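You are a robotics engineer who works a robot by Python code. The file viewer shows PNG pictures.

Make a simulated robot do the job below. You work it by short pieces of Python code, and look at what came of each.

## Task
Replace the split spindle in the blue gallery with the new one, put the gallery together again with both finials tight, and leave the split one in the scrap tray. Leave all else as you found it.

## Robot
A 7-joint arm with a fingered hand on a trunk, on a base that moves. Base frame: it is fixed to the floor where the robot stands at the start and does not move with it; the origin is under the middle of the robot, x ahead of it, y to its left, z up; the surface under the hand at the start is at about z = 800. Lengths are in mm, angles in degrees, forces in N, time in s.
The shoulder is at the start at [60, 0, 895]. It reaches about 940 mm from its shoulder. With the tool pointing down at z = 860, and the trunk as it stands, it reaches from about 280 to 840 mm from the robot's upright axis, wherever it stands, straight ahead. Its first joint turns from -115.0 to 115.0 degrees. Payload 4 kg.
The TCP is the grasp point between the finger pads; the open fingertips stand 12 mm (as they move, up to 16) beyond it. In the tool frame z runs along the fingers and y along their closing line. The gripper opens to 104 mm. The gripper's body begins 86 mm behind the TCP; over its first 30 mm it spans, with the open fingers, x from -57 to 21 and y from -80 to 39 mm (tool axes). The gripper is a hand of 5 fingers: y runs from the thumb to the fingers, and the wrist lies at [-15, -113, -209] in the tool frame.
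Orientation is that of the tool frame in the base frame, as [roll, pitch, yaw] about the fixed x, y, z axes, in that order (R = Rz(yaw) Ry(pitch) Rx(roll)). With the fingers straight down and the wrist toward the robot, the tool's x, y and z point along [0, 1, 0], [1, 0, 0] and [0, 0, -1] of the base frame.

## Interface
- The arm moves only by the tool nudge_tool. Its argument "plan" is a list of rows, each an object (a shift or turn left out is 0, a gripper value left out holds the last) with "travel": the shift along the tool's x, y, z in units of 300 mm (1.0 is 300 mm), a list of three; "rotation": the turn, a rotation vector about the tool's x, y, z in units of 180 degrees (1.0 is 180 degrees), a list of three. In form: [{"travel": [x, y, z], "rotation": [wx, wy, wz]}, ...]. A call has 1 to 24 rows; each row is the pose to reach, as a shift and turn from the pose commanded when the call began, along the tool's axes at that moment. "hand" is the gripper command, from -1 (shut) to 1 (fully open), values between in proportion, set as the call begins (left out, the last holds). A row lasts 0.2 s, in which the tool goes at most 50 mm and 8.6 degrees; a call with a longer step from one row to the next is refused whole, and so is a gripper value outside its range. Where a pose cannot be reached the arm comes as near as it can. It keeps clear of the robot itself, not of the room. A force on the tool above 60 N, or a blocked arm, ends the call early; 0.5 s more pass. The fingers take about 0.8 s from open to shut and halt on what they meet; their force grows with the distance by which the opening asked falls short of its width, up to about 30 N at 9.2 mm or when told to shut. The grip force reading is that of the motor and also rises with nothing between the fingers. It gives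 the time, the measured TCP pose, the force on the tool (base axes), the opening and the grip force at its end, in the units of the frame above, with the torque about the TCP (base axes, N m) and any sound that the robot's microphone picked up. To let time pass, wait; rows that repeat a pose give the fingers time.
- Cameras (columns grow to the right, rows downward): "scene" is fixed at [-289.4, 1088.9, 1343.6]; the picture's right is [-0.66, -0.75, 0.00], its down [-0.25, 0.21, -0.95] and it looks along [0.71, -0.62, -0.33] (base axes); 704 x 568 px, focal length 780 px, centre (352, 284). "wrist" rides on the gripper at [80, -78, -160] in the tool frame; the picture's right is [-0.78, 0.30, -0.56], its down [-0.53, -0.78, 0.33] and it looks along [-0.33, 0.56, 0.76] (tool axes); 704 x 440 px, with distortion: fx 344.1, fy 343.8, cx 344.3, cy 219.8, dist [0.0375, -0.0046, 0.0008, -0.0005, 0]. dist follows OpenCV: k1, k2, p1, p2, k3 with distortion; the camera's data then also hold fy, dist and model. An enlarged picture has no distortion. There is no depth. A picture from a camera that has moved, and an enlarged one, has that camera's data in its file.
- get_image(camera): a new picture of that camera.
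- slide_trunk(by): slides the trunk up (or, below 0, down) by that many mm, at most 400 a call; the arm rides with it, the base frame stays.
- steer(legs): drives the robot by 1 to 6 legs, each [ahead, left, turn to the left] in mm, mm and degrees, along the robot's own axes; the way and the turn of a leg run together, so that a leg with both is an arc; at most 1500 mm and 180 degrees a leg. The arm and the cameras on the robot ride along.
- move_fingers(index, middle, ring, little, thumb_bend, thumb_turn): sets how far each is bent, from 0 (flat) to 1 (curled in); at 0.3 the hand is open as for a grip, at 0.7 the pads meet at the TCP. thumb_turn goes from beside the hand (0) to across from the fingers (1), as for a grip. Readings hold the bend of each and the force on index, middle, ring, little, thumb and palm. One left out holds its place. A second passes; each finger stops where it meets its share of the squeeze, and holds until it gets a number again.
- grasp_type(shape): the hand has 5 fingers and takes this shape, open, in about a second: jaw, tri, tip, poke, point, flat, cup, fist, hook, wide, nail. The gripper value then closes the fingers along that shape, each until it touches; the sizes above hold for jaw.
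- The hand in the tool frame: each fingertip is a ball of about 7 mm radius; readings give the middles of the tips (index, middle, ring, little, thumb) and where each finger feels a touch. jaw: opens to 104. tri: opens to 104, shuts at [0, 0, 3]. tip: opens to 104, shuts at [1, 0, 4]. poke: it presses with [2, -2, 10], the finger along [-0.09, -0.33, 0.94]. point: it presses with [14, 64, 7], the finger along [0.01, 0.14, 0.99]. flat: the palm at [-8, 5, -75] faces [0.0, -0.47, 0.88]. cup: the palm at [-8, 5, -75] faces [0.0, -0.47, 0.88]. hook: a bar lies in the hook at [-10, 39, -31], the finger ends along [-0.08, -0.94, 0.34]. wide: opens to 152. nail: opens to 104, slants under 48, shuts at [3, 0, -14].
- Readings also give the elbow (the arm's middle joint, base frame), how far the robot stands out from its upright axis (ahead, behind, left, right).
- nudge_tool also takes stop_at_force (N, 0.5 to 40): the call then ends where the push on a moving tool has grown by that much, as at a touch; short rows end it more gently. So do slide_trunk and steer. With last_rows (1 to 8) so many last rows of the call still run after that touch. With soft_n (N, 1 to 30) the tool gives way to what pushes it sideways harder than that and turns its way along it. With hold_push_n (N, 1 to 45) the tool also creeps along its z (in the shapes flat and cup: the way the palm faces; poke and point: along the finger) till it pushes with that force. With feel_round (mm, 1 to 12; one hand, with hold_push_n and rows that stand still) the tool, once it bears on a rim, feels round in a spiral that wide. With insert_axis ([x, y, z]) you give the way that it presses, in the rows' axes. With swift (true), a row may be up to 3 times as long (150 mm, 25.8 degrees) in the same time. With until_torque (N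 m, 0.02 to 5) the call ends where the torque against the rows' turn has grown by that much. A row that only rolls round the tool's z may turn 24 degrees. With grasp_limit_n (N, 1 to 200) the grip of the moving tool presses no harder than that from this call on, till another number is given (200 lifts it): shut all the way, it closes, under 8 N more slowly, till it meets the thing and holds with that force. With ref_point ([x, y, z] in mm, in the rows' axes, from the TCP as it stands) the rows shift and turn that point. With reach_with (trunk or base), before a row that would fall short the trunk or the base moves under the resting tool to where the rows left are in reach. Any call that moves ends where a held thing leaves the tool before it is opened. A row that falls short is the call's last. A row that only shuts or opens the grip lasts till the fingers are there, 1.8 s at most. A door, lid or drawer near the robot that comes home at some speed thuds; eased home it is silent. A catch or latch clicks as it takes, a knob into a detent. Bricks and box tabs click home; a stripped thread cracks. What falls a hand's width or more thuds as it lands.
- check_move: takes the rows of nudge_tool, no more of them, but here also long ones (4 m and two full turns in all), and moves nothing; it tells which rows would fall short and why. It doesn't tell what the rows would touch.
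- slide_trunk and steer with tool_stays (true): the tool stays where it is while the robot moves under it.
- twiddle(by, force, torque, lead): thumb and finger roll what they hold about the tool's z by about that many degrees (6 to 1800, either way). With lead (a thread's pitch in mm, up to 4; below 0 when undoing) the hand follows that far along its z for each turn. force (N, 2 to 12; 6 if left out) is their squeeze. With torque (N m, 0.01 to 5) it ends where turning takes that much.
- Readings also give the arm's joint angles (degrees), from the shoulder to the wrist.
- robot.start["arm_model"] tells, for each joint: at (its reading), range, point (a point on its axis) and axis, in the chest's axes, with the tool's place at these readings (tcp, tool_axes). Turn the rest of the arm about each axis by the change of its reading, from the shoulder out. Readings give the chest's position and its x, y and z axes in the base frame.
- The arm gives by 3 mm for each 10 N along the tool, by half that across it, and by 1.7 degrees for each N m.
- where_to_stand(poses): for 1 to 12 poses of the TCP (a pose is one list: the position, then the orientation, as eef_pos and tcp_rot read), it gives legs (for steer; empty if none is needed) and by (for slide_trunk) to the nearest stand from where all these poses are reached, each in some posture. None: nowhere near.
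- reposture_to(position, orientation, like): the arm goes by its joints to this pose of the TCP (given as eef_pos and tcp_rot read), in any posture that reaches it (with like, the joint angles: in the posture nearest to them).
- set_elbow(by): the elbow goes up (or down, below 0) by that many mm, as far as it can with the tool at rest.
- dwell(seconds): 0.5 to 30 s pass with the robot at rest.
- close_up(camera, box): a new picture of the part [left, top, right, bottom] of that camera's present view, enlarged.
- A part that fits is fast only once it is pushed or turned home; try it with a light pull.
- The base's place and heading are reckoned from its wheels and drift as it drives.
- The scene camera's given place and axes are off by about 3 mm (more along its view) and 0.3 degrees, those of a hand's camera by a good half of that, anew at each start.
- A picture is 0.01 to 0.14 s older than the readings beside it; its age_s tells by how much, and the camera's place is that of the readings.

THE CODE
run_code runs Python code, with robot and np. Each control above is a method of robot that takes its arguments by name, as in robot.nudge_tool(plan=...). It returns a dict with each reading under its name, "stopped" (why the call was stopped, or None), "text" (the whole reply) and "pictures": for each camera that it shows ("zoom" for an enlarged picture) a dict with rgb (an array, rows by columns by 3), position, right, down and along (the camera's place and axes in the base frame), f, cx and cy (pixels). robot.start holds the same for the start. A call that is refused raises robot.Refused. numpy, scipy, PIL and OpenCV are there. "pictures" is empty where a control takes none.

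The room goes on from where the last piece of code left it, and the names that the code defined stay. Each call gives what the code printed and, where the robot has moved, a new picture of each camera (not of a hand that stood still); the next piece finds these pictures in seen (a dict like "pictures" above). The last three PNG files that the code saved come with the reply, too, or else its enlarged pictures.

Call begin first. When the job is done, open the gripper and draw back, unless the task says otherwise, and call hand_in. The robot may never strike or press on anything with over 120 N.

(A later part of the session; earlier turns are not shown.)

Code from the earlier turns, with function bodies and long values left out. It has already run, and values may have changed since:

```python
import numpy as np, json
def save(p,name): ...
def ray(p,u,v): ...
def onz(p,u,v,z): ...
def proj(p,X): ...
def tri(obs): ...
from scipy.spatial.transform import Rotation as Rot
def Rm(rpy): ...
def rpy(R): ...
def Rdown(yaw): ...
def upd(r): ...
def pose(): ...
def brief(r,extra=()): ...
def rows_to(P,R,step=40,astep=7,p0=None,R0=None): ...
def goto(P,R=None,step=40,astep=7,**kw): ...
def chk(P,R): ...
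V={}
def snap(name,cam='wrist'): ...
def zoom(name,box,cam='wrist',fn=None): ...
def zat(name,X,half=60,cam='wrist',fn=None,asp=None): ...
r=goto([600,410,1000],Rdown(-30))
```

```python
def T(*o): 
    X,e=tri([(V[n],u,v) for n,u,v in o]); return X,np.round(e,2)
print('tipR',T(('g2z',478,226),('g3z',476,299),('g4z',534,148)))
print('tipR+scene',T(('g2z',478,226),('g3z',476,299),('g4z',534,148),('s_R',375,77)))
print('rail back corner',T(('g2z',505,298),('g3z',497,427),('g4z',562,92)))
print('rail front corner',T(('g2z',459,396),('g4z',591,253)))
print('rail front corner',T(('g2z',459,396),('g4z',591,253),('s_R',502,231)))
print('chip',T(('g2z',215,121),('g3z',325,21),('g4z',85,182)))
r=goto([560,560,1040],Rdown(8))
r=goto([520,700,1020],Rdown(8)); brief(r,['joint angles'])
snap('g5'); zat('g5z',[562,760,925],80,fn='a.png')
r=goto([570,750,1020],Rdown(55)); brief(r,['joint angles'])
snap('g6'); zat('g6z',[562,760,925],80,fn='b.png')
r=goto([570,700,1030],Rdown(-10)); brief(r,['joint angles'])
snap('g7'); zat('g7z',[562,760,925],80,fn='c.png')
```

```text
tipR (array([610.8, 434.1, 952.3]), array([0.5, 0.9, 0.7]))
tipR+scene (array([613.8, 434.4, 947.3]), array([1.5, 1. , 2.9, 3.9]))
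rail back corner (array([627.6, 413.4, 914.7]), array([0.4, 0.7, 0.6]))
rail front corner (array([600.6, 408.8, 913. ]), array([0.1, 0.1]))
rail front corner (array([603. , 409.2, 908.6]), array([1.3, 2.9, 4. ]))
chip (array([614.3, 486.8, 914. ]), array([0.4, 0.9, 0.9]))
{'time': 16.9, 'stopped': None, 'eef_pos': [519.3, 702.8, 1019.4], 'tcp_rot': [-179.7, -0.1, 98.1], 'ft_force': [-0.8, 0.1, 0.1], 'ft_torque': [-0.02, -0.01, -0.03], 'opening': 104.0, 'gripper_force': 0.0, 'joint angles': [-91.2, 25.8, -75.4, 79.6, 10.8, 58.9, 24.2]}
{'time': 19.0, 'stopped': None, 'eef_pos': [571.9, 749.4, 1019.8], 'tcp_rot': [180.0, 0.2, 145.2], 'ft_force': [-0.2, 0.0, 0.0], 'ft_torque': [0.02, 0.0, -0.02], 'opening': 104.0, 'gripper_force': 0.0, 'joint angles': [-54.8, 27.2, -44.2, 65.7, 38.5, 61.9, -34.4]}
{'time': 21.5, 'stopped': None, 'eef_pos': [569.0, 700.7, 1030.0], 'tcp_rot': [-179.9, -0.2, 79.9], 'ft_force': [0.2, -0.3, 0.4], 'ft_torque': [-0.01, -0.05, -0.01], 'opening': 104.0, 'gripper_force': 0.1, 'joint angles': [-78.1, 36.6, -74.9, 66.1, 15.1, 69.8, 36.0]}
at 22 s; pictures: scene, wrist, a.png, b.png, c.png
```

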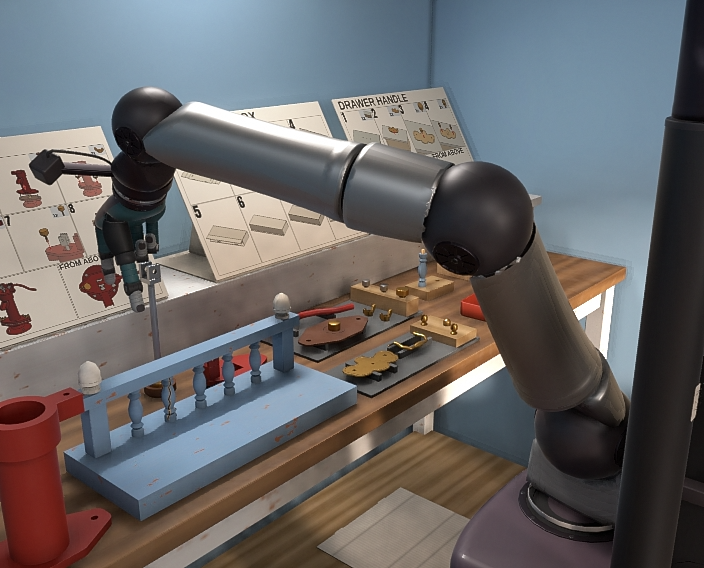

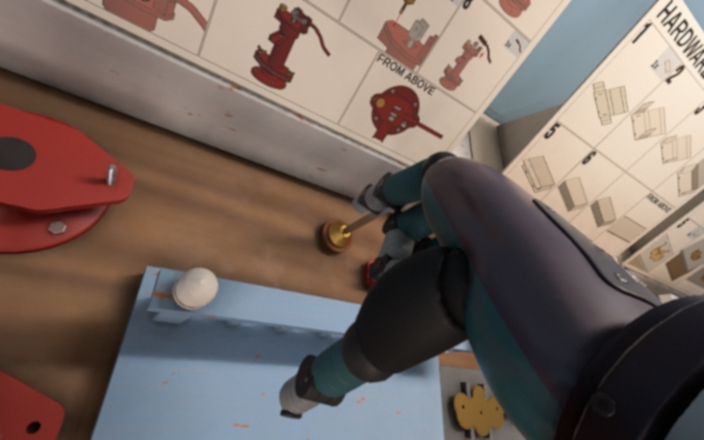

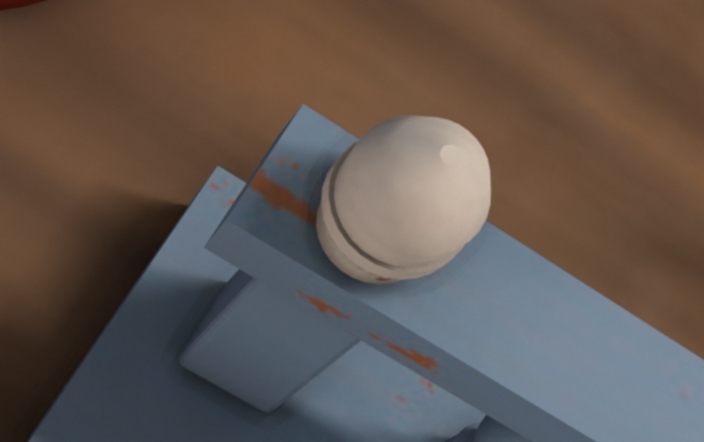

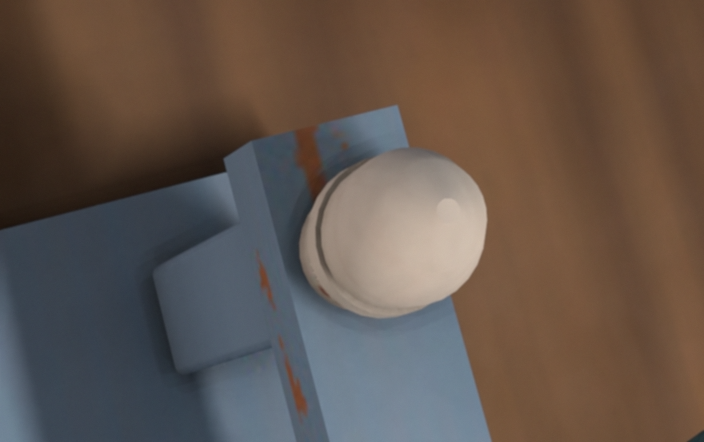

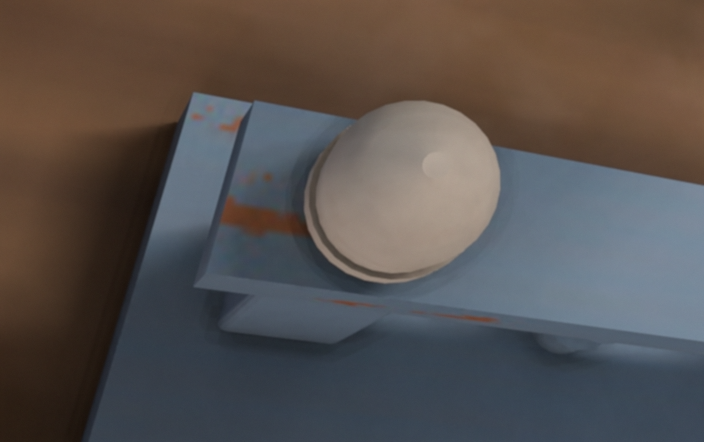

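```python
OBS={
'tipR':[('g2z',478,226),('g3z',476,299),('g4z',534,148)],
'rRb':[('g2z',505,298),('g3z',497,427),('g4z',562,92)],
'rRf':[('g2z',459,396),('g4z',591,253)],
'chip':[('g2z',215,121),('g3z',325,21),('g4z',85,182)],
'tipL':[('g5z',449,154),('g6z',447,208),('g7z',434,164)],
'rLb':[('g5z',304,104),('g6z',398,105),('g7z',255,101)],
'rLf':[('g5z',225,222),('g6z',251,141),('g7z',205,274)],
'rLfb':[('g5z',206,246),('g6z',224,158),('g7z',195,287)],
'bLb':[('g5z',218,166),('g7z',193,93)],
}
for k,o in OBS.items(): print(k,T(*o))
for n in ['g2z','g3z','g4z','g5z','g6z','g7z']:
    p=V[n];P,R=p['tcp']; print(n,R.T@(p['position']-P),np.round(R.T@p['along']*1000),np.round(R.T@p['right']*1000),p['f'],p['cx'],p['cy'])
import cv2
from scipy.optimize import least_squares
def corr(p,c):
    q=dict(p); Rc=np.array([p['right'],p['down'],p['along']]).T
    Rn=Rc@Rot.from_rotvec(c[3:],degrees=True).as_matrix()
    q['position']=np.array(p['position'])+Rc@c[:3]; q['right'],q['down'],q['along']=Rn.T
    return q
def fitcal(OBS,sig=0.3):
    def res(c):
        out=list(c[:3]/1.5)+list(c[3:]/0.2)
        for k,o in OBS.items():
            ob=[(corr(V[n],c),u,v) for n,u,v in o]
            X,_=tri(ob)
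            for p,u,v in ob:
                oo,d=ray(p,u,v); out+=list(np.cross(X-oo,d)/sig)
        return np.array(out)
    s=least_squares(res,np.zeros(6)); return s.x
CAL=fitcal(OBS); print(np.round(CAL,2).tolist())
def TC(*o):
    X,e=tri([(corr(V[n],CAL),u,v) for n,u,v in o]); return X,np.round(e,2)
for k,o in OBS.items(): print(k,TC(*o))
```

```text
tipR (array([610.8, 434.1, 952.3]), array([0.5, 0.9, 0.7]))
rRb (array([627.6, 413.4, 914.7]), array([0.4, 0.7, 0.6]))
rRf (array([600.6, 408.8, 913. ]), array([0.1, 0.1]))
chip (array([614.3, 486.8, 914. ]), array([0.4, 0.9, 0.9]))
tipL (array([566. , 756.3, 957.6]), array([0.7, 1.3, 0.8]))
rLb (array([576.5, 780.1, 920.7]), array([0.7, 1.2, 0.7]))
rLf (array([549.4, 776.5, 919.2]), array([0.5, 0.9, 0.6]))
rLfb (array([549.1, 776.4, 905.9]), array([0.7, 1.3, 0.7]))
bLb (array([596.6, 788. , 837.1]), array([0.3, 0.3]))
g2z [  79.5  -78.2 -159.7] [-335.  555.  761.] [-774.  298. -558.] 1357.0 646.0 314.4
g3z [  79.9  -79.2 -160.9] [-333.  555.  762.] [-777.  296. -555.] 1523.6 730.6 -101.6
g4z [  79.6  -78.9 -160.5] [-334.  556.  761.] [-775.  297. -557.] 1523.6 900.0 -118.5
g5z [  79.5  -76.9 -161.4] [-335.  557.  760.] [-775.  295. -559.] 1520.0 808.2 215.4
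g6z [  80.2  -78.2 -160.4] [-335.  556.  761.] [-777.  294. -557.] 1524.8 743.7 -110.5
g7z [  78.5  -78.  -161.1] [-332.  557.  761.] [-776.  297. -556.] 1524.8 1055.8 -109.5
[0.18, 1.34, -0.5, 0.09, 0.05, -0.21]
tipR (array([610.2, 433.3, 952.3]), array([0.5, 0.5, 0.1]))
rRb (array([627.1, 412.6, 914.9]), array([0.4, 0.5, 0.2]))
rRf (array([599.4, 408.3, 913.6]), array([0.2, 0.2]))
chip (array([613.6, 486. , 913.9]), array([0.5, 0.5, 0.1]))
tipL (array([565.2, 755.3, 958. ]), array([0.5, 0.5, 0.2]))
rLb (array([575.7, 779.1, 921.1]), array([0.5, 0.4, 0.1]))
rLf (array([548.6, 775.4, 919.7]), array([0.3, 0.2, 0.1]))
rLfb (array([548.4, 775.2, 906.4]), array([0.5, 0.5, 0.1]))
bLb (array([594.9, 787. , 838.7]), array([0.2, 0.2]))
at 22 s; pictures: none, as the robot has not moved
```

```python
CMD={}
def sync():
    CMD['P'],CMD['R']=pose()
sync()
def goto(P,R=None,step=40,astep=7,hold=0,**kw):
    if R is None: R=CMD['R']
    P=np.array(P,float)
    for it in range(10):
        rows=rows_to(P,R,step,astep,CMD['P'],CMD['R'])
        use=rows[:24]
        if len(rows)+hold<=24: use=use+[use[-1]]*hold
        r=upd(robot.nudge_tool(plan=use,**kw))
        if r['stopped']:
            print('STOP',r['stopped']); sync(); break
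        l=use[-1]
        CMD['P']=CMD['P']+CMD['R']@(np.array(l['travel'])*300); CMD['R']=CMD['R']@Rot.from_rotvec(np.array(l['rotation'])*180,degrees=True).as_matrix()
        if len(rows)<=24: break
    return r
def err():
    P,R=pose(); return P-CMD['P'],np.round(Rot.from_matrix(R@CMD['R'].T).as_rotvec(degrees=True),2)
def hand(op): return float(np.clip(op/52-1,-1,1))
def grip(op,n=1,**kw):
    r=upd(robot.nudge_tool(plan=[{'travel':[0,0,0],'rotation':[0,0,0]}]*n,hand=hand(op),**kw))
    if r['stopped']: print('STOP',r['stopped'])
    return r
FR=np.array([610.3,433.4]); FL=np.array([565.3,755.4])
U=(FL-FR)/np.linalg.norm(FL-FR); N=np.array([U[1],-U[0]]); YAW=np.degrees(np.arctan2(N[1],N[0])); print(U,N,YAW,np.linalg.norm(FL-FR))
def G(s,n,z): return np.array([*(FR+s*U+n*N),z])
R0=Rdown(YAW)
r=goto(G(280,0,1000),R0,hand=-1,grasp_limit_n=5); print(err(),r['fingertips'])
r=goto(G(280,0,945)); print(err())
r=goto(G(280,0,915),step=2,stop_at_force=2); brief(r,['fingertips'])
r=upd(robot.dwell(seconds=0.5)); brief(r,['fingertips'])
zat('t',G(280,0,920),50,cam='scene',fn='a.png')
r=goto(G(280,0,960),R0); print(err())
r=goto(G(45,0,960),R0); print(err())
r=goto(G(45,0,935),R0); print(err())
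r=goto(G(45,0,915),step=2,stop_at_force=2); brief(r,['fingertips'])
r=upd(robot.dwell(seconds=0.5)); brief(r,['fingertips'])
zat('t',G(45,0,920),50,cam='scene',fn='b.png')
r=goto(G(45,0,960),R0); print(err())
```

```text
[-0.1  1. ] [1.  0.1] 7.955648584177219 325.12920508622415
(array([ 1.2, -1.5, -0.5]), array([-0.3,  0.5, -0.2])) [[0.9, 41.0, 3.6], [-9.2, -3.3, -46.2], [-24.4, -7.8, -54.6], [-36.2, -8.3, -61.8], [-0.7, -43.1, 3.3]]
(array([-0.2,  0.7,  0.5]), array([-0.2,  0.3, -0.1]))
STOP stopped in row 12: the force on the tool changed by as much as was asked; the commanded pose now lies on the row's line, as far along as the tool got
{'time': 26.8, 'stopped': "stopped in row 12: the force on the tool changed by as much as was asked; the commanded pose now lies on the row's line, as far along as the tool got", 'eef_pos': [571.8, 711.5, 925.3], 'tcp_rot': [-179.6, 0.2, 97.8], 'ft_force': [-0.8, 0.2, 0.2], 'ft_torque': [-0.02, 0.02, -0.02], 'opening': 0.0, 'gripper_force': 5.0, 'fingertips': [[3.2, 2.6, 4.2], [-9.1, -2.9, -56.3], [-25.4, -4.0, -63.5], [-36.8, -6.6, -69.4], [-0.4, -6.9, 2.6]]}
{'time': 27.3, 'stopped': None, 'eef_pos': [571.8, 711.5, 925.3], 'tcp_rot': [-179.7, 0.2, 97.9], 'ft_force': [-0.5, -0.8, 0.3], 'ft_torque': [0.03, 0.0, -0.04], 'opening': 0.0, 'gripper_force': 5.2, 'fingertips': [[3.2, 2.6, 4.2], [-9.1, -2.9, -56.3], [-25.4, -4.0, -63.5], [-36.8, -6.6, -69.4], [-0.4, -6.9, 2.6]]}
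(array([-1.6, -0.6,  0.1]), array([ 0.2,  0. , -0.1]))
(array([-1.4, -3.1, -0.3]), array([ 0. , -0.1, -0.1]))
(array([-0.8, -2.8, -0.3]), array([-0.2, -0.2, -0.1]))
STOP stopped in row 7: the force on the tool changed by as much as was asked; the commanded pose now lies on the row's line, as far along as the tool got
{'time': 32.5, 'stopped': "stopped in row 7: the force on the tool changed by as much as was asked; the commanded pose now lies on the row's line, as far along as the tool got", 'eef_pos': [604.4, 476.4, 925.3], 'tcp_rot': [179.9, 0.2, 97.9], 'ft_force': [0.7, 0.2, 0.5], 'ft_torque': [-0.01, 0.01, 0.03], 'opening': 0.0, 'gripper_force': 4.3, 'fingertips': [[3.2, 2.6, 4.2], [-9.1, -2.9, -56.3], [-25.4, -4.0, -63.5], [-36.8, -6.6, -69.4], [-0.4, -6.9, 2.6]]}
{'time': 33.0, 'stopped': None, 'eef_pos': [604.5, 476.5, 925.4], 'tcp_rot': [179.8, 0.2, 97.9], 'ft_force': [0.9, 0.5, -0.7], 'ft_torque': [-0.01, -0.01, -0.02], 'opening': 0.0, 'gripper_force': 5.0, 'fingertips': [[3.2, 2.6, 4.2], [-9.1, -2.9, -56.3], [-25.4, -4.0, -63.5], [-36.8, -6.6, -69.4], [-0.4, -6.9, 2.6]]}
(array([ 0.2, -1.2,  2.2]), array([ 0.5, -0.2,  0. ]))
at 34 s; pictures: scene, wrist, a.png, b.png
```

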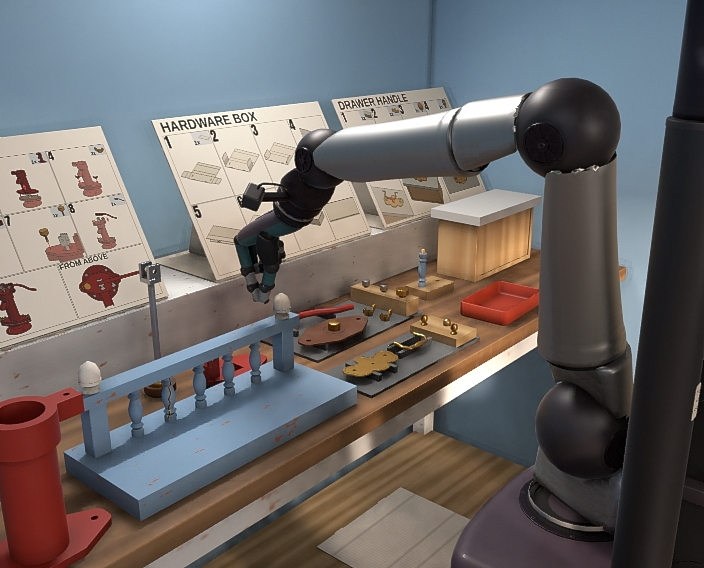

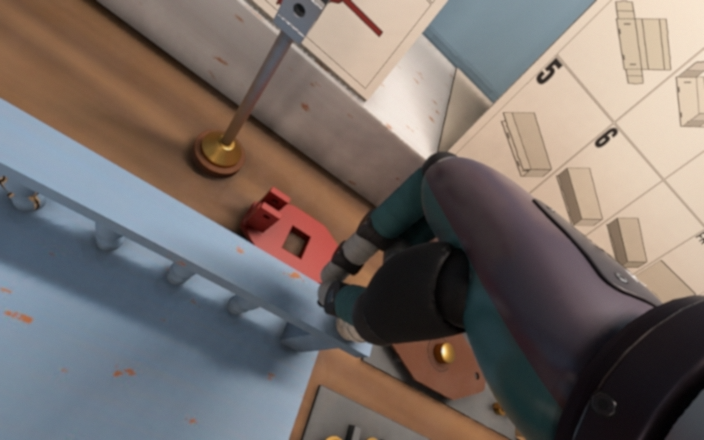

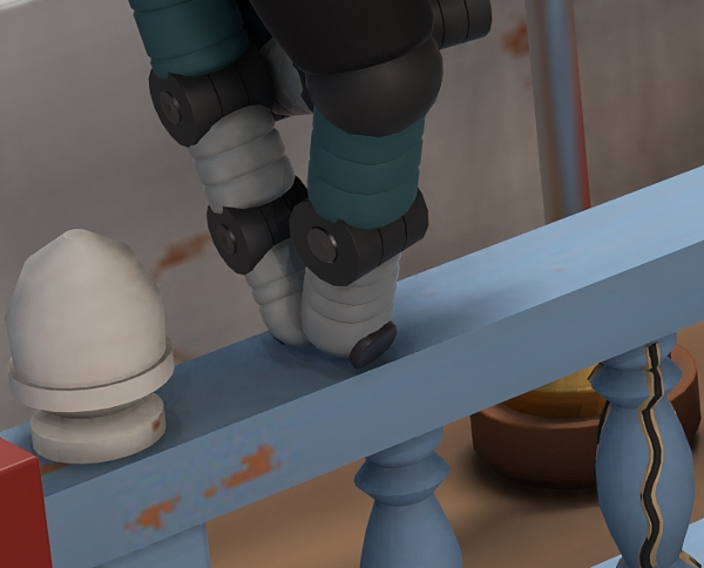

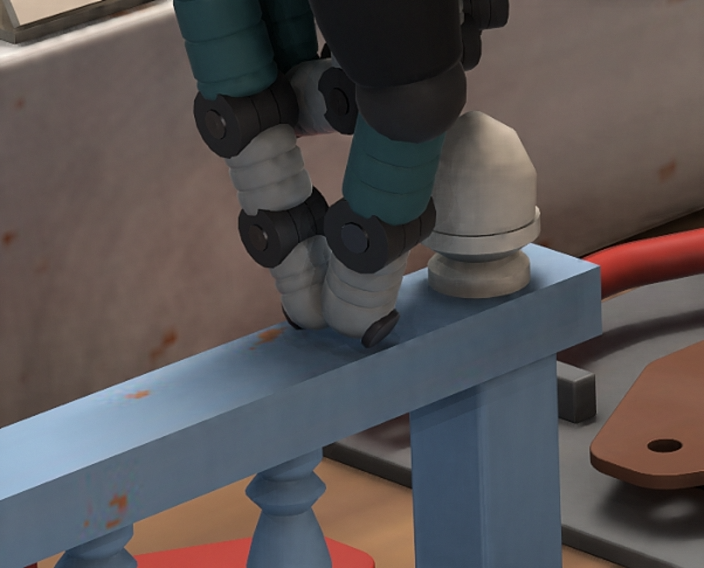

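```python
ZR=913.5
def C(n): return corr(V[n],CAL)
for k,z in (('tipR',ZR+38),('tipL',ZR+38),('rLb',ZR),('rLf',ZR),('rRb',ZR),('rRf',ZR)):
    print(k,[onz(C(n),u,v,z)[:2] for n,u,v in OBS[k]])
r=goto(G(45,0,985),R0,hand=hand(50))
r=goto(G(0,0,985),R0)
r=goto(G(0,0,968),R0,hold=2); print(err(),r['fingertips'])
zat('h1',G(0,0,945),70,fn='a.png')
zat('t',G(0,0,945),50,cam='scene',fn='b.png')
```

```text
tipR [array([610.5, 432.7]), array([611. , 433.7]), array([610.3, 433.1])]
tipL [array([569.6, 755.2]), array([567.7, 755.8]), array([567. , 754.1])]
rLb [array([580.3, 779.7]), array([578.7, 780.2]), array([577.7, 778.7])]
rLf [array([551.5, 775.8]), array([550.6, 776.2]), array([549.5, 774.9])]
rRb [array([627.8, 412. ]), array([628.2, 412.7]), array([627.2, 412.2])]
rRf [array([599.7, 408. ]), array([599.3, 408.5])]
(array([ 0.9, -0.4,  1.5]), array([ 0.6, -0.2,  0. ])) [[-0.8, 32.8, 4.1], [-9.5, -2.8, -48.4], [-24.8, -6.0, -55.2], [-35.8, -7.5, -62.4], [-0.3, -32.9, 2.9]]
at 36 s; pictures: scene, wrist, a.png, b.png
```

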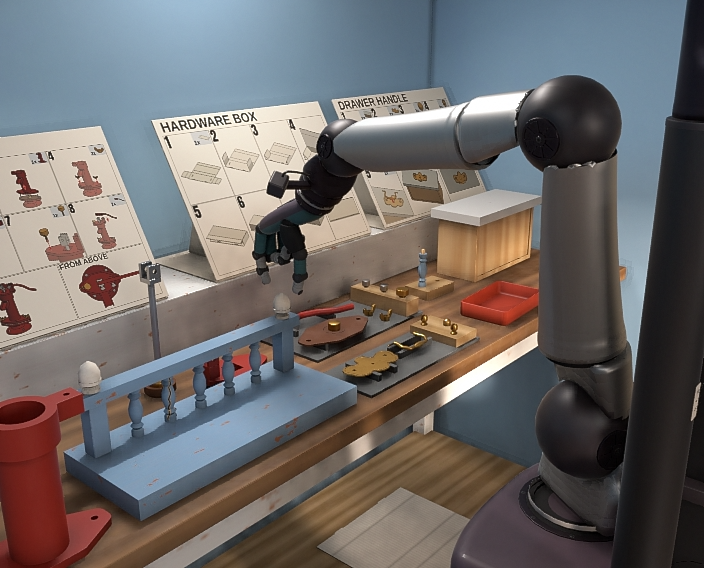

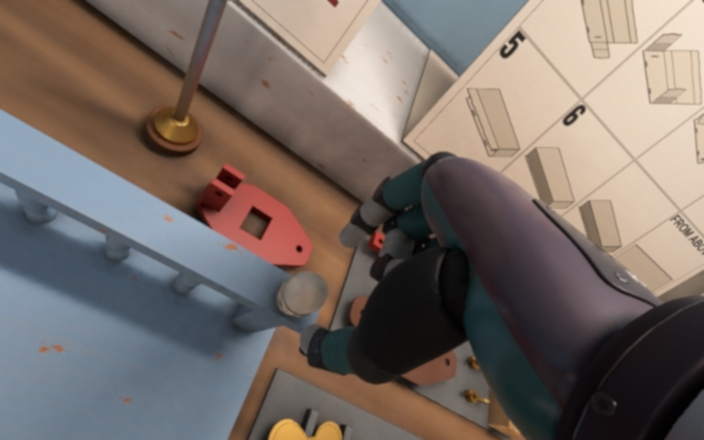

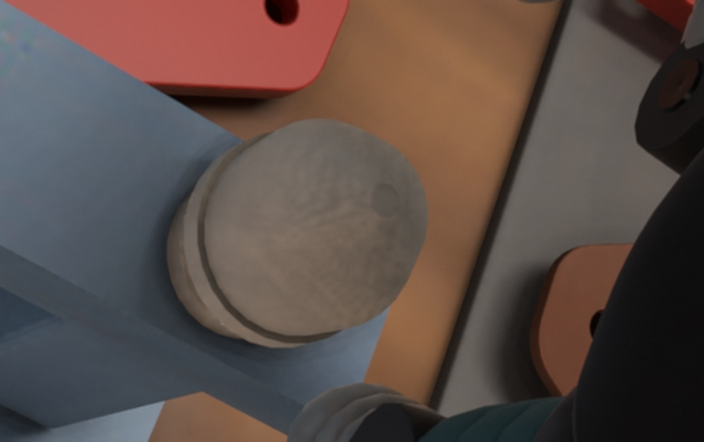

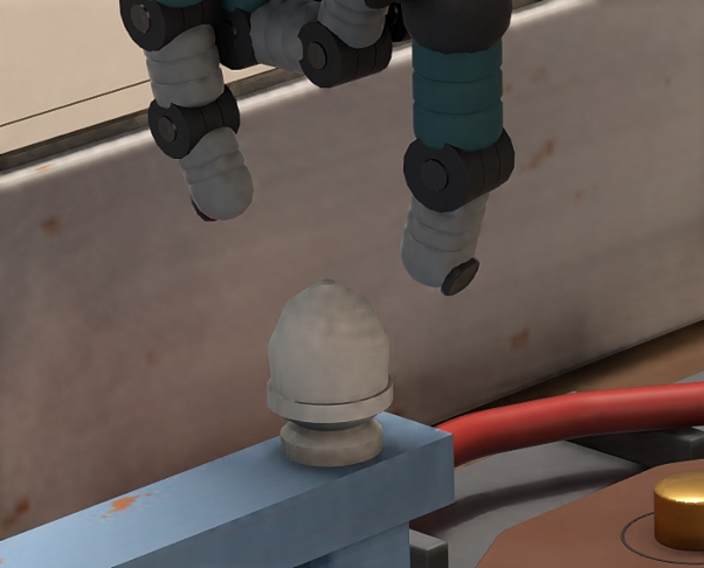

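```python
X=onz(C('h1'),385,200,ZR+38); print(X, pose()[0], X-pose()[0])
r=goto(G(0,0,937.5),R0,step=10,hold=2); print(err())
r=grip(0,2,grasp_limit_n=6); brief(r,['fingertips','finger forces']); print(r['text'])
zat('h2',G(0,0,935),70,fn='a.png')
zat('t',G(0,0,935),50,cam='scene',fn='b.png')
```

```text
[611.4 432.5 951.5] [611.2 433.  969.5] [  0.2  -0.5 -18. ]
(array([-0.5, -0.4,  1.2]), array([ 0.6, -0.1,  0. ]))
{'time': 40.0, 'stopped': None, 'eef_pos': [610.0, 433.0, 938.4], 'tcp_rot': [179.7, -0.6, 98.0], 'ft_force': [0.9, 0.5, 0.5], 'ft_torque': [0.0, -0.03, -0.01], 'opening': 20.7, 'gripper_force': 6.3, 'fingertips': [[-0.1, 17.0, 4.0], [-8.1, -3.3, -56.2], [-25.3, -7.5, -62.7], [-36.2, -6.4, -67.5], [-0.5, -17.8, 3.3]], 'finger forces': [5.4, 0.0, 0.0, 0.0, 5.5, 0.0]}
time: 40.0
eef_pos: [610.0, 433.0, 938.4]
tcp_rot: [179.7, -0.6, 98.0]
ft_force: [0.9, 0.5, 0.5]
mean force: [0.2, 0.33, 0.07]
ft_torque: [0.0, -0.03, -0.01]
opening: 20.7
gripper_force: 6.3
shape: tip
bend: [0.61, 0.99, 1.0, 1.0, 0.62, 1.0]
finger forces: [5.4, 0.0, 0.0, 0.0, 5.5, 0.0]
fingertips: [[-0.1, 17.0, 4.0], [-8.1, -3.3, -56.2], [-25.3, -7.5, -62.7], [-36.2, -6.4, -67.5], [-0.5, -17.8, 3.3]]
touch: [[-0.8, 12.7, 4.0], -, -, -, [-0.3, -13.4, 3.3]]
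joint angles: [-55.4, 11.0, -65.4, 100.8, 21.1, 38.5, -16.5]
elbow: [164.4, 413.6, 1237.1]
joints allow a turn about the tool's z of: [130.0, -130.0]
trunk travel left (down, up): [-475.0, 515.0]
robot x, y, heading: [76.3, 343.1, 9.8]
stands out: [588.0, 276.0, 276.0, 276.0]
chest position: [74.2, 342.7, 894.6]
chest axes: [[0.9853, 0.1708, -0.0011], [-0.1708, 0.9853, -0.0008], [0.0009, 0.0009, 1.0]]
at 40 s; pictures: scene, wrist, a.png, b.png
```

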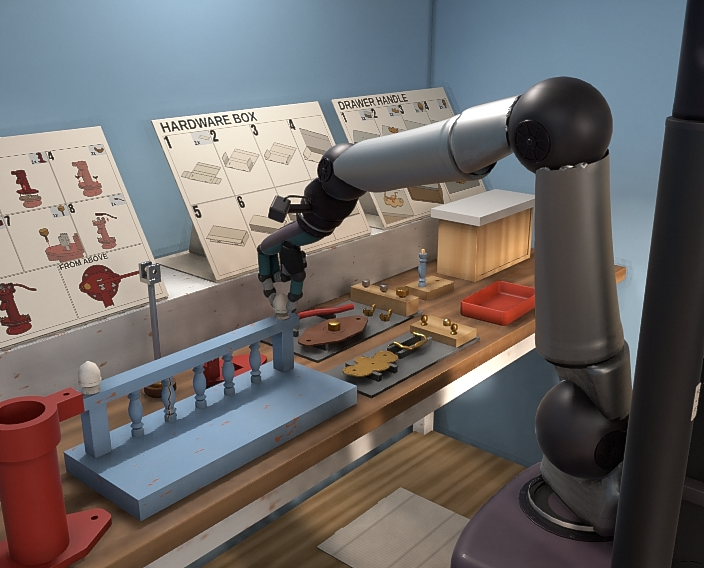

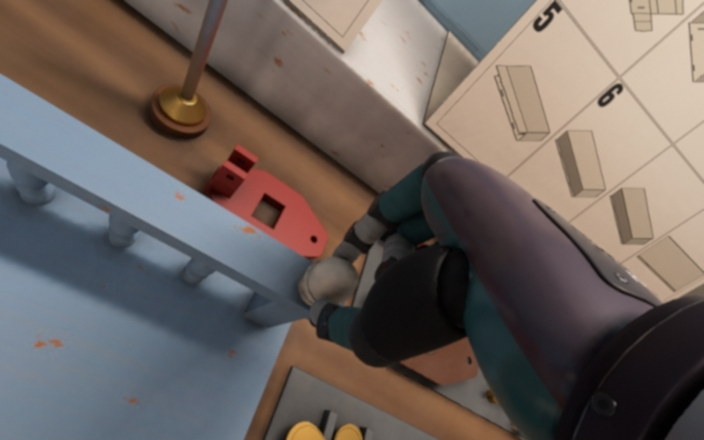

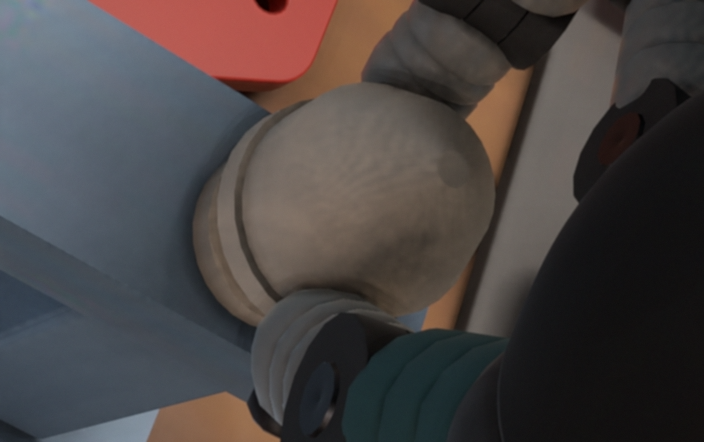

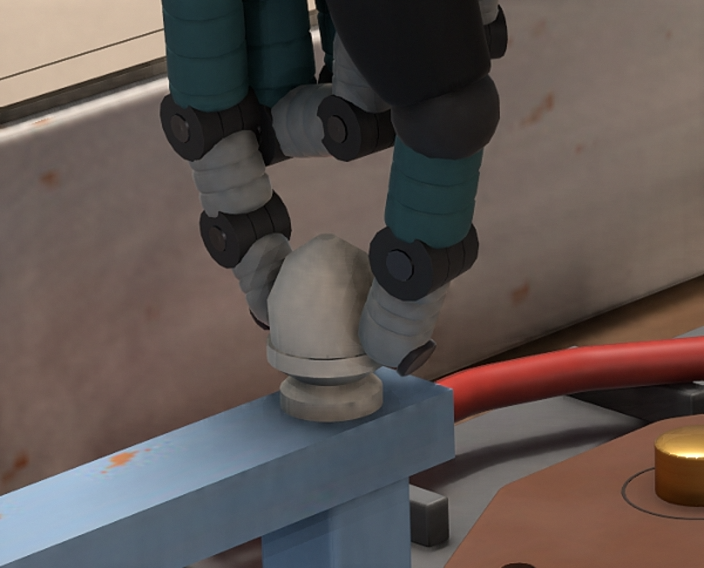

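```python
r=upd(robot.twiddle(by=-180,force=8,lead=-1.5)); print(r['text'])
zat('h3',G(0,0,935),70,fn='a.png')
zat('t2',G(0,0,935),50,cam='scene',fn='b.png')
```

```text
time: 63.0
eef_pos: [609.2, 434.3, 938.0]
tcp_rot: [-179.8, -0.2, 97.9]
ft_force: [0.3, -1.4, 0.9]
mean force: [0.0, 0.2, -0.47]
ft_torque: [0.01, 0.0, 0.0]
opening: 27.1
gripper_force: 0.2
shape: tip
bend: [0.57, 0.93, 0.95, 0.97, 0.59, 1.0]
finger forces: [0.0, 0.0, 0.0, 0.1, 0.0, 0.0]
fingertips: [[-0.1, 22.1, 3.9], [-8.6, -4.0, -46.4], [-24.2, -7.5, -54.8], [-36.1, -9.1, -61.4], [-0.1, -22.2, 2.6]]
joint angles: [-38.8, 7.7, -45.1, 100.0, 11.4, 38.0, -9.0]
elbow: [162.6, 388.5, 1243.1]
trunk travel left (down, up): [-475.0, 515.0]
robot x, y, heading: [76.3, 343.1, 9.8]
stands out: [592.0, 276.0, 276.0, 276.0]
chest position: [74.2, 342.6, 894.6]
chest axes: [[0.9853, 0.1708, -0.001], [-0.1708, 0.9853, -0.0007], [0.0009, 0.0009, 1.0]]
fingers rolled: -180.0
strokes: 3
at 63 s; pictures: scene, wrist, a.png, b.png
```

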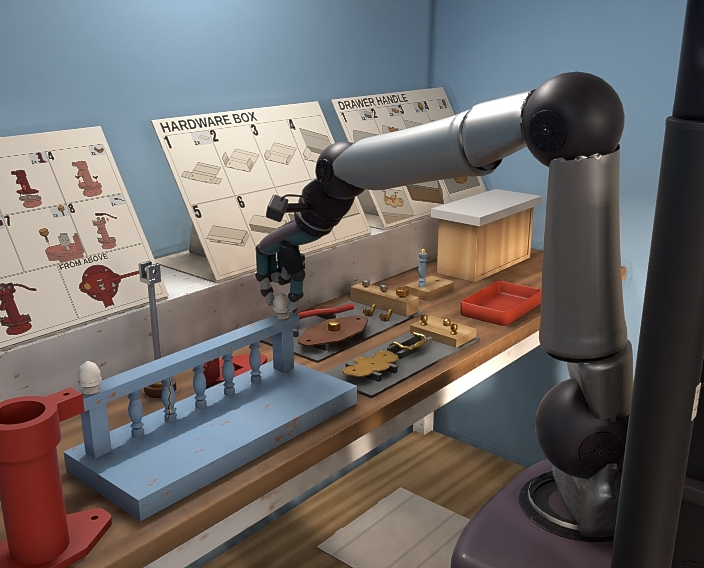

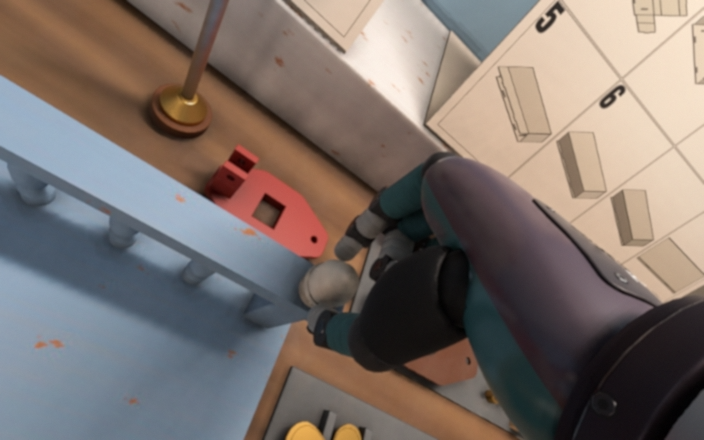

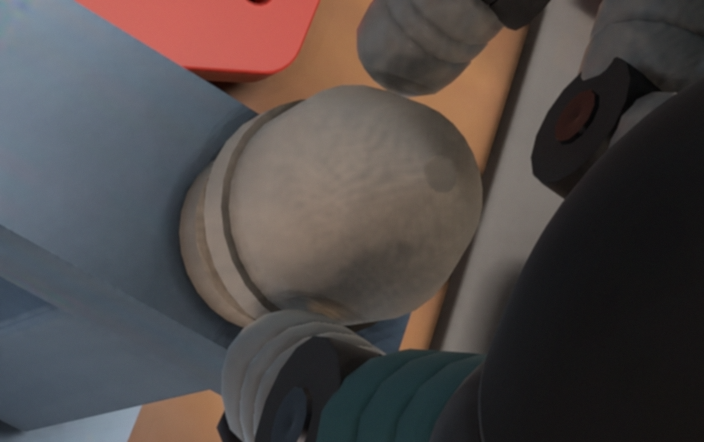

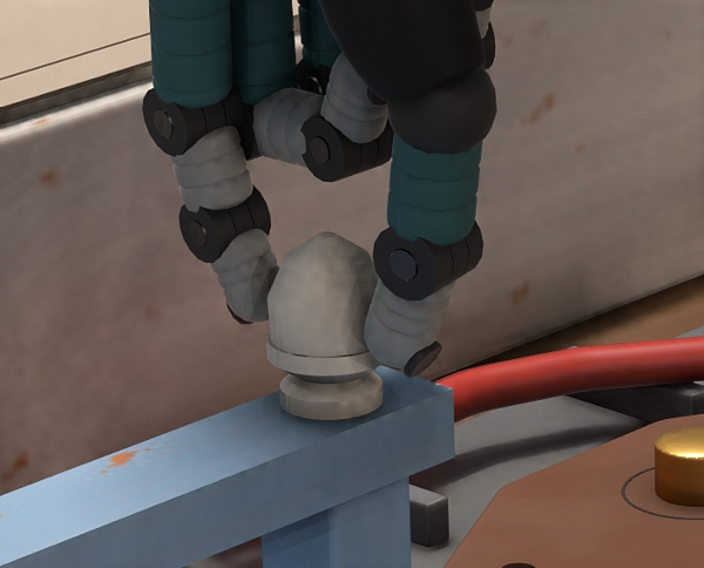

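```python
import time
t0=time.time()
r=upd(robot.twiddle(by=-720,force=6,lead=-1.25)); print(r['text']); print(time.time()-t0)
zat('h4',G(0,0,935),70,fn='a.png')
zat('t3',G(0,0,935),50,cam='scene',fn='b.png')
```

```text
time: 128.8
eef_pos: [609.4, 434.5, 940.8]
tcp_rot: [180.0, 0.1, 97.8]
ft_force: [0.6, -0.8, -0.4]
mean force: [0.07, 0.25, -0.39]
ft_torque: [0.01, 0.02, 0.03]
opening: 25.8
gripper_force: 0.1
shape: tip
bend: [0.58, 0.93, 0.95, 0.96, 0.6, 1.0]
finger forces: [0.0, 0.0, 0.0, 0.0, 0.0, 0.0]
fingertips: [[0.1, 20.9, 4.0], [-7.3, -4.0, -47.1], [-24.2, -7.5, -54.8], [-36.1, -9.1, -61.4], [-0.2, -22.2, 3.5]]
joint angles: [-10.4, 5.4, -13.4, 100.1, 2.5, 37.5, -2.0]
elbow: [164.2, 363.7, 1240.5]
trunk travel left (down, up): [-475.0, 515.0]
robot x, y, heading: [76.3, 343.1, 9.8]
stands out: [591.0, 276.0, 276.0, 276.0]
chest position: [74.2, 342.5, 894.6]
chest axes: [[0.9853, 0.1708, -0.001], [-0.1708, 0.9853, -0.0006], [0.0009, 0.0008, 1.0]]
fingers rolled: -720.0
strokes: 6
87.1795027256012
at 129 s; pictures: scene, wrist, a.png, b.png
```

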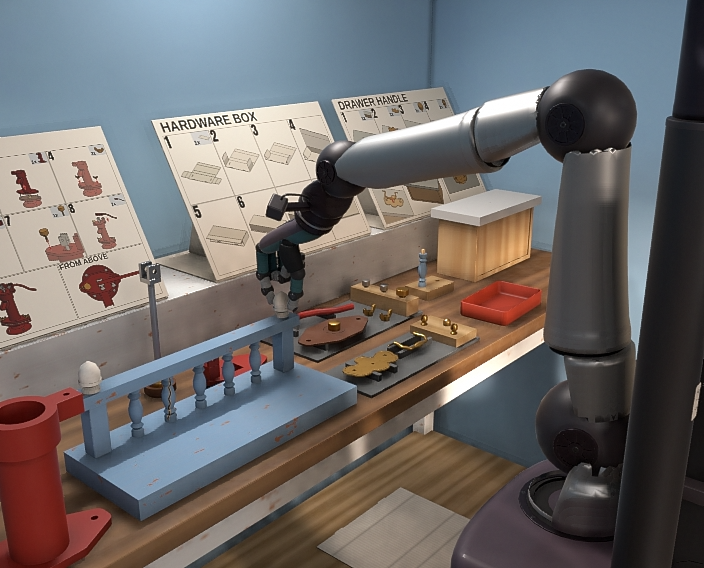

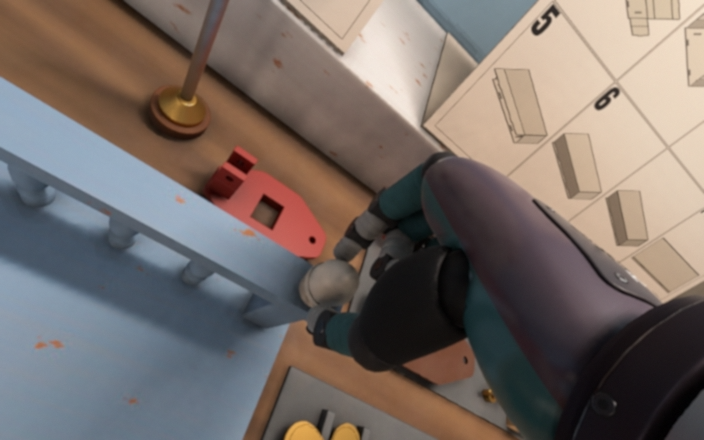

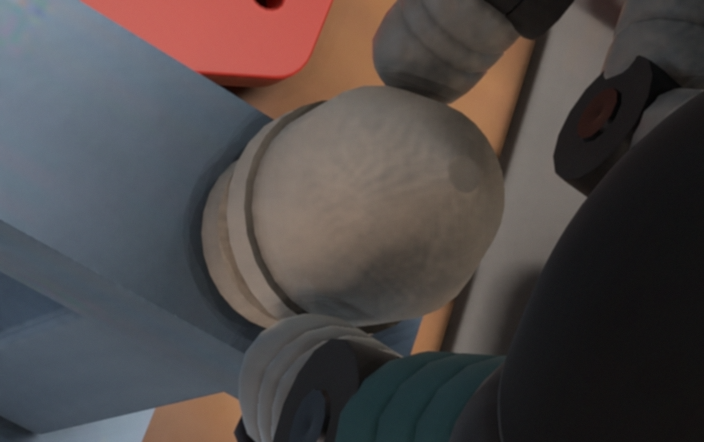

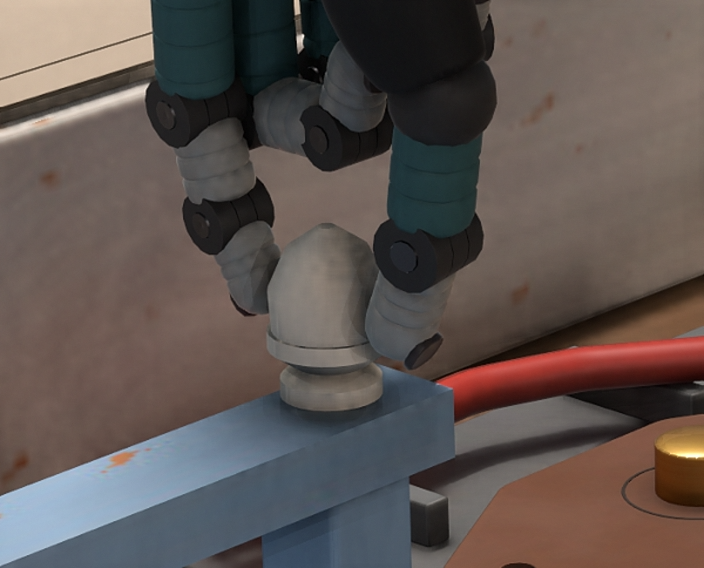

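```python
r=upd(robot.twiddle(by=-1440,force=6,lead=-1.0)); print(r['text'])
zat('h5',G(0,0,935),70,fn='a.png')
zat('t4',G(0,0,935),50,cam='scene',fn='b.png')
```

```text
time: 180.1
eef_pos: [609.2, 435.2, 947.5]
tcp_rot: [179.5, 0.0, -152.1]
ft_force: [0.2, -0.5, -0.5]
ft_torque: [0.03, -0.05, 0.03]
opening: 24.0
gripper_force: 3.4
shape: tip
bend: [0.61, 0.98, 0.99, 1.0, 0.61, 1.0]
finger forces: [2.1, 0.0, 0.0, 0.0, 2.3, 0.0]
fingertips: [[0.7, 18.0, 3.4], [-8.3, -3.4, -54.8], [-24.5, -6.1, -62.2], [-36.5, -6.3, -66.9], [1.4, -19.6, 3.3]]
touch: [[-1.0, 14.0, 3.0], -, -, -, [-1.3, -12.1, 2.8]]
joint angles: [17.2, 33.9, 10.5, 61.1, 28.0, 101.6, -113.7]
elbow: [328.6, 327.5, 1186.7]
trunk travel left (down, up): [-475.0, 515.0]
robot x, y, heading: [76.3, 343.1, 9.8]
stands out: [645.0, 276.0, 276.0, 276.0]
chest position: [74.8, 343.3, 894.5]
chest axes: [[0.9853, 0.1708, -0.0017], [-0.1708, 0.9853, -0.0003], [0.0016, 0.0006, 1.0]]
fingers rolled: -650.0
strokes: 5
stopped: it has come off its thread and is still held
at 180 s; pictures: scene, wrist, a.png, b.png
```

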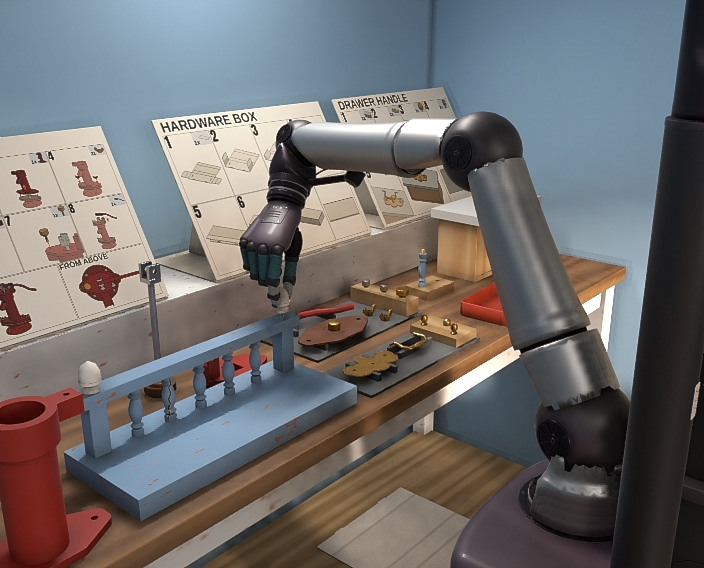

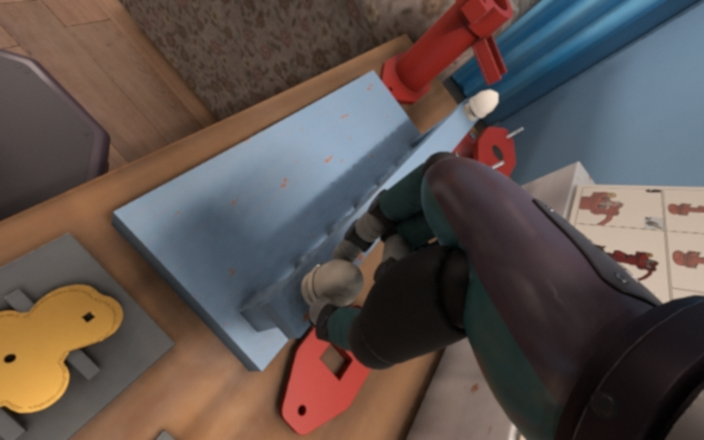

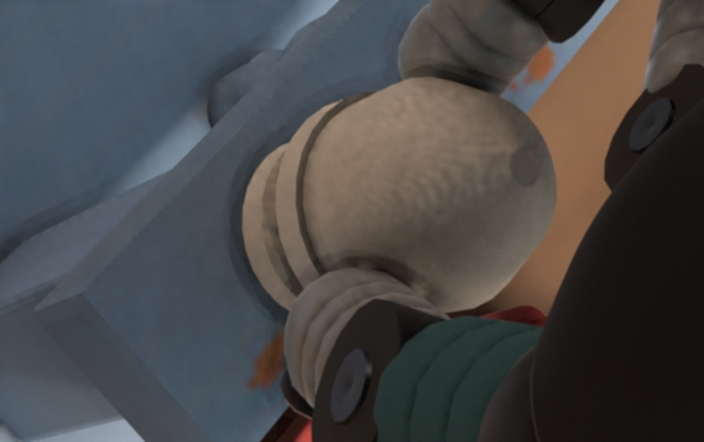

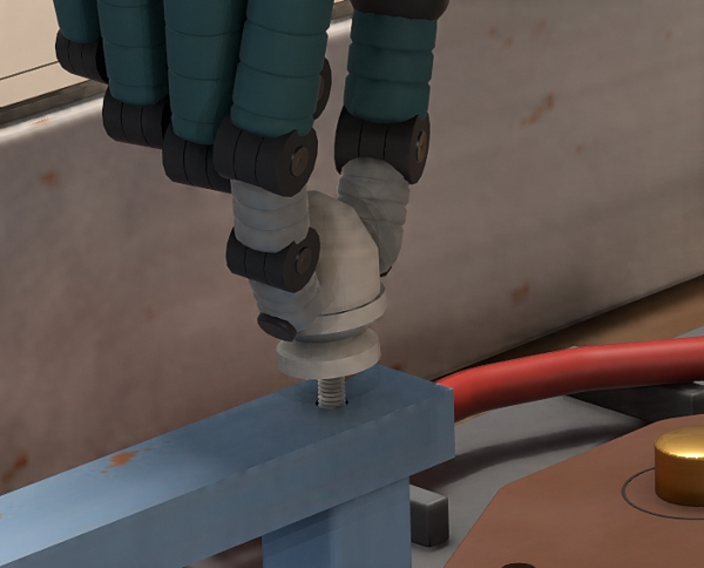

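```python
sync()
zat('t5',G(0,0,928),28,cam='scene',fn='a.png')
r=grip(0,2,grasp_limit_n=5); brief(r,['finger forces','fingertips','touch'])
P=CMD['P'].copy()
r=goto(P+[0,0,7],step=2); brief(r,['finger forces'])
zat('t6',G(0,0,933),28,cam='scene',fn='b.png')
zat('h6',G(0,0,935),70,fn='c.png')
```

```text
{'time': 180.5, 'stopped': None, 'eef_pos': [609.2, 435.2, 947.5], 'tcp_rot': [179.5, 0.0, -152.1], 'ft_force': [0.0, 0.7, -0.5], 'ft_torque': [-0.01, 0.01, 0.03], 'opening': 24.0, 'gripper_force': 3.1, 'finger forces': [2.2, 0.0, 0.1, 0.0, 2.4, 0.0], 'fingertips': [[0.7, 18.0, 3.4], [-8.3, -3.4, -54.8], [-24.5, -6.1, -62.2], [-36.5, -6.3, -66.9], [1.4, -19.6, 3.3]], 'touch': [[-1.5, 12.9, 3.4], None, None, None, [-1.1, -11.8, 3.6]]}
{'time': 181.9, 'stopped': None, 'eef_pos': [610.1, 434.1, 953.2], 'tcp_rot': [179.5, 0.0, -152.2], 'ft_force': [-0.2, -0.2, -1.2], 'ft_torque': [0.07, 0.02, 0.0], 'opening': 24.1, 'gripper_force': 2.8, 'finger forces': [2.3, 0.0, 0.1, 0.0, 2.3, 0.0]}
at 182 s; pictures: scene, wrist, a.png, b.png, c.png
```

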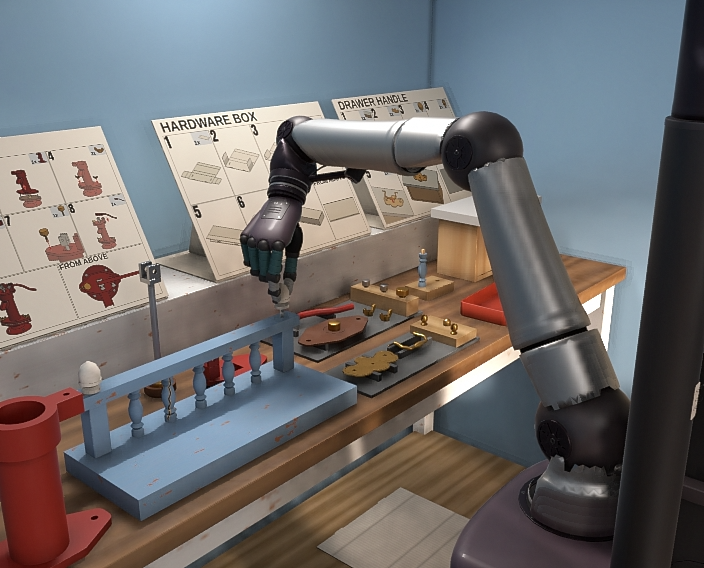

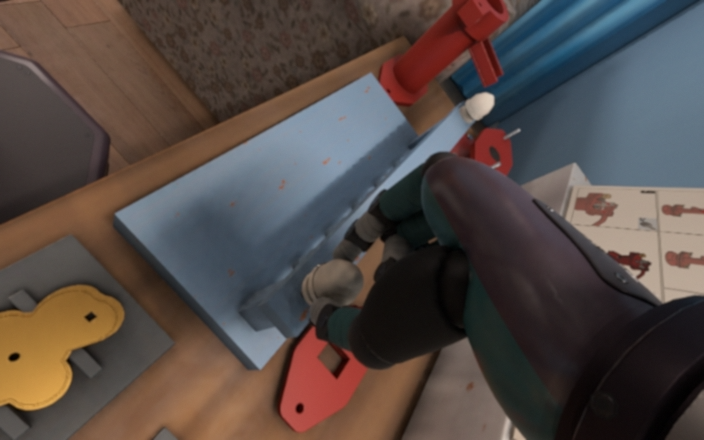

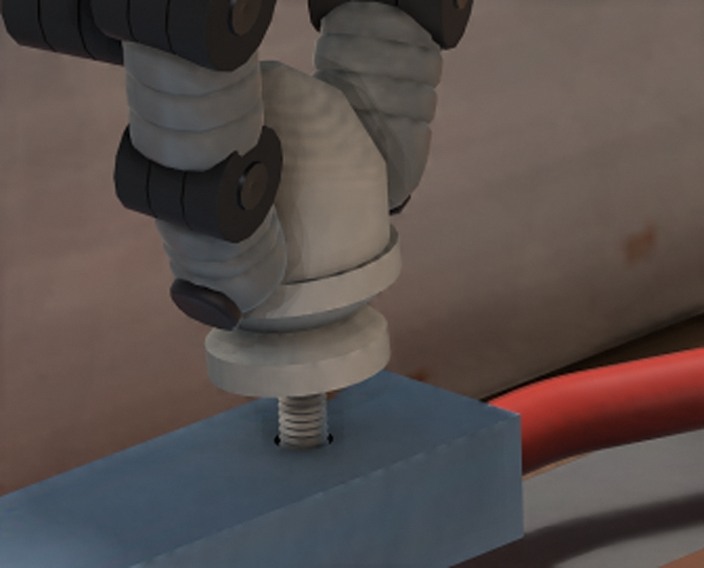

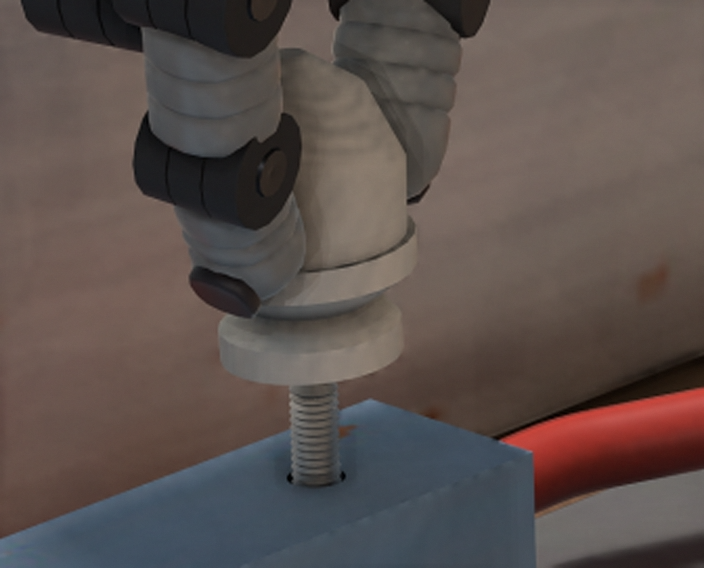

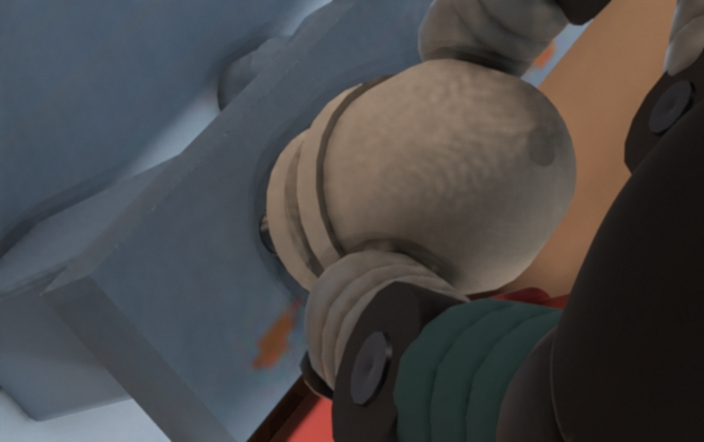

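```python
P=CMD['P'].copy()
r=goto(P+[0,0,7],step=2); brief(r,['finger forces'])
zat('t7',G(0,0,938),28,cam='scene',fn='a.png')
zat('h7',G(0,0,935),70,fn='b.png')
```

```text
{'time': 183.0, 'stopped': None, 'eef_pos': [610.8, 433.2, 961.3], 'tcp_rot': [179.5, 0.0, -152.1], 'ft_force': [-0.3, -0.7, -0.2], 'ft_torque': [-0.01, -0.01, -0.02], 'opening': 24.1, 'gripper_force': 3.3, 'finger forces': [2.2, 0.0, 0.1, 0.1, 2.2, 0.0]}
at 183 s; pictures: scene, wrist, a.png, b.png
```

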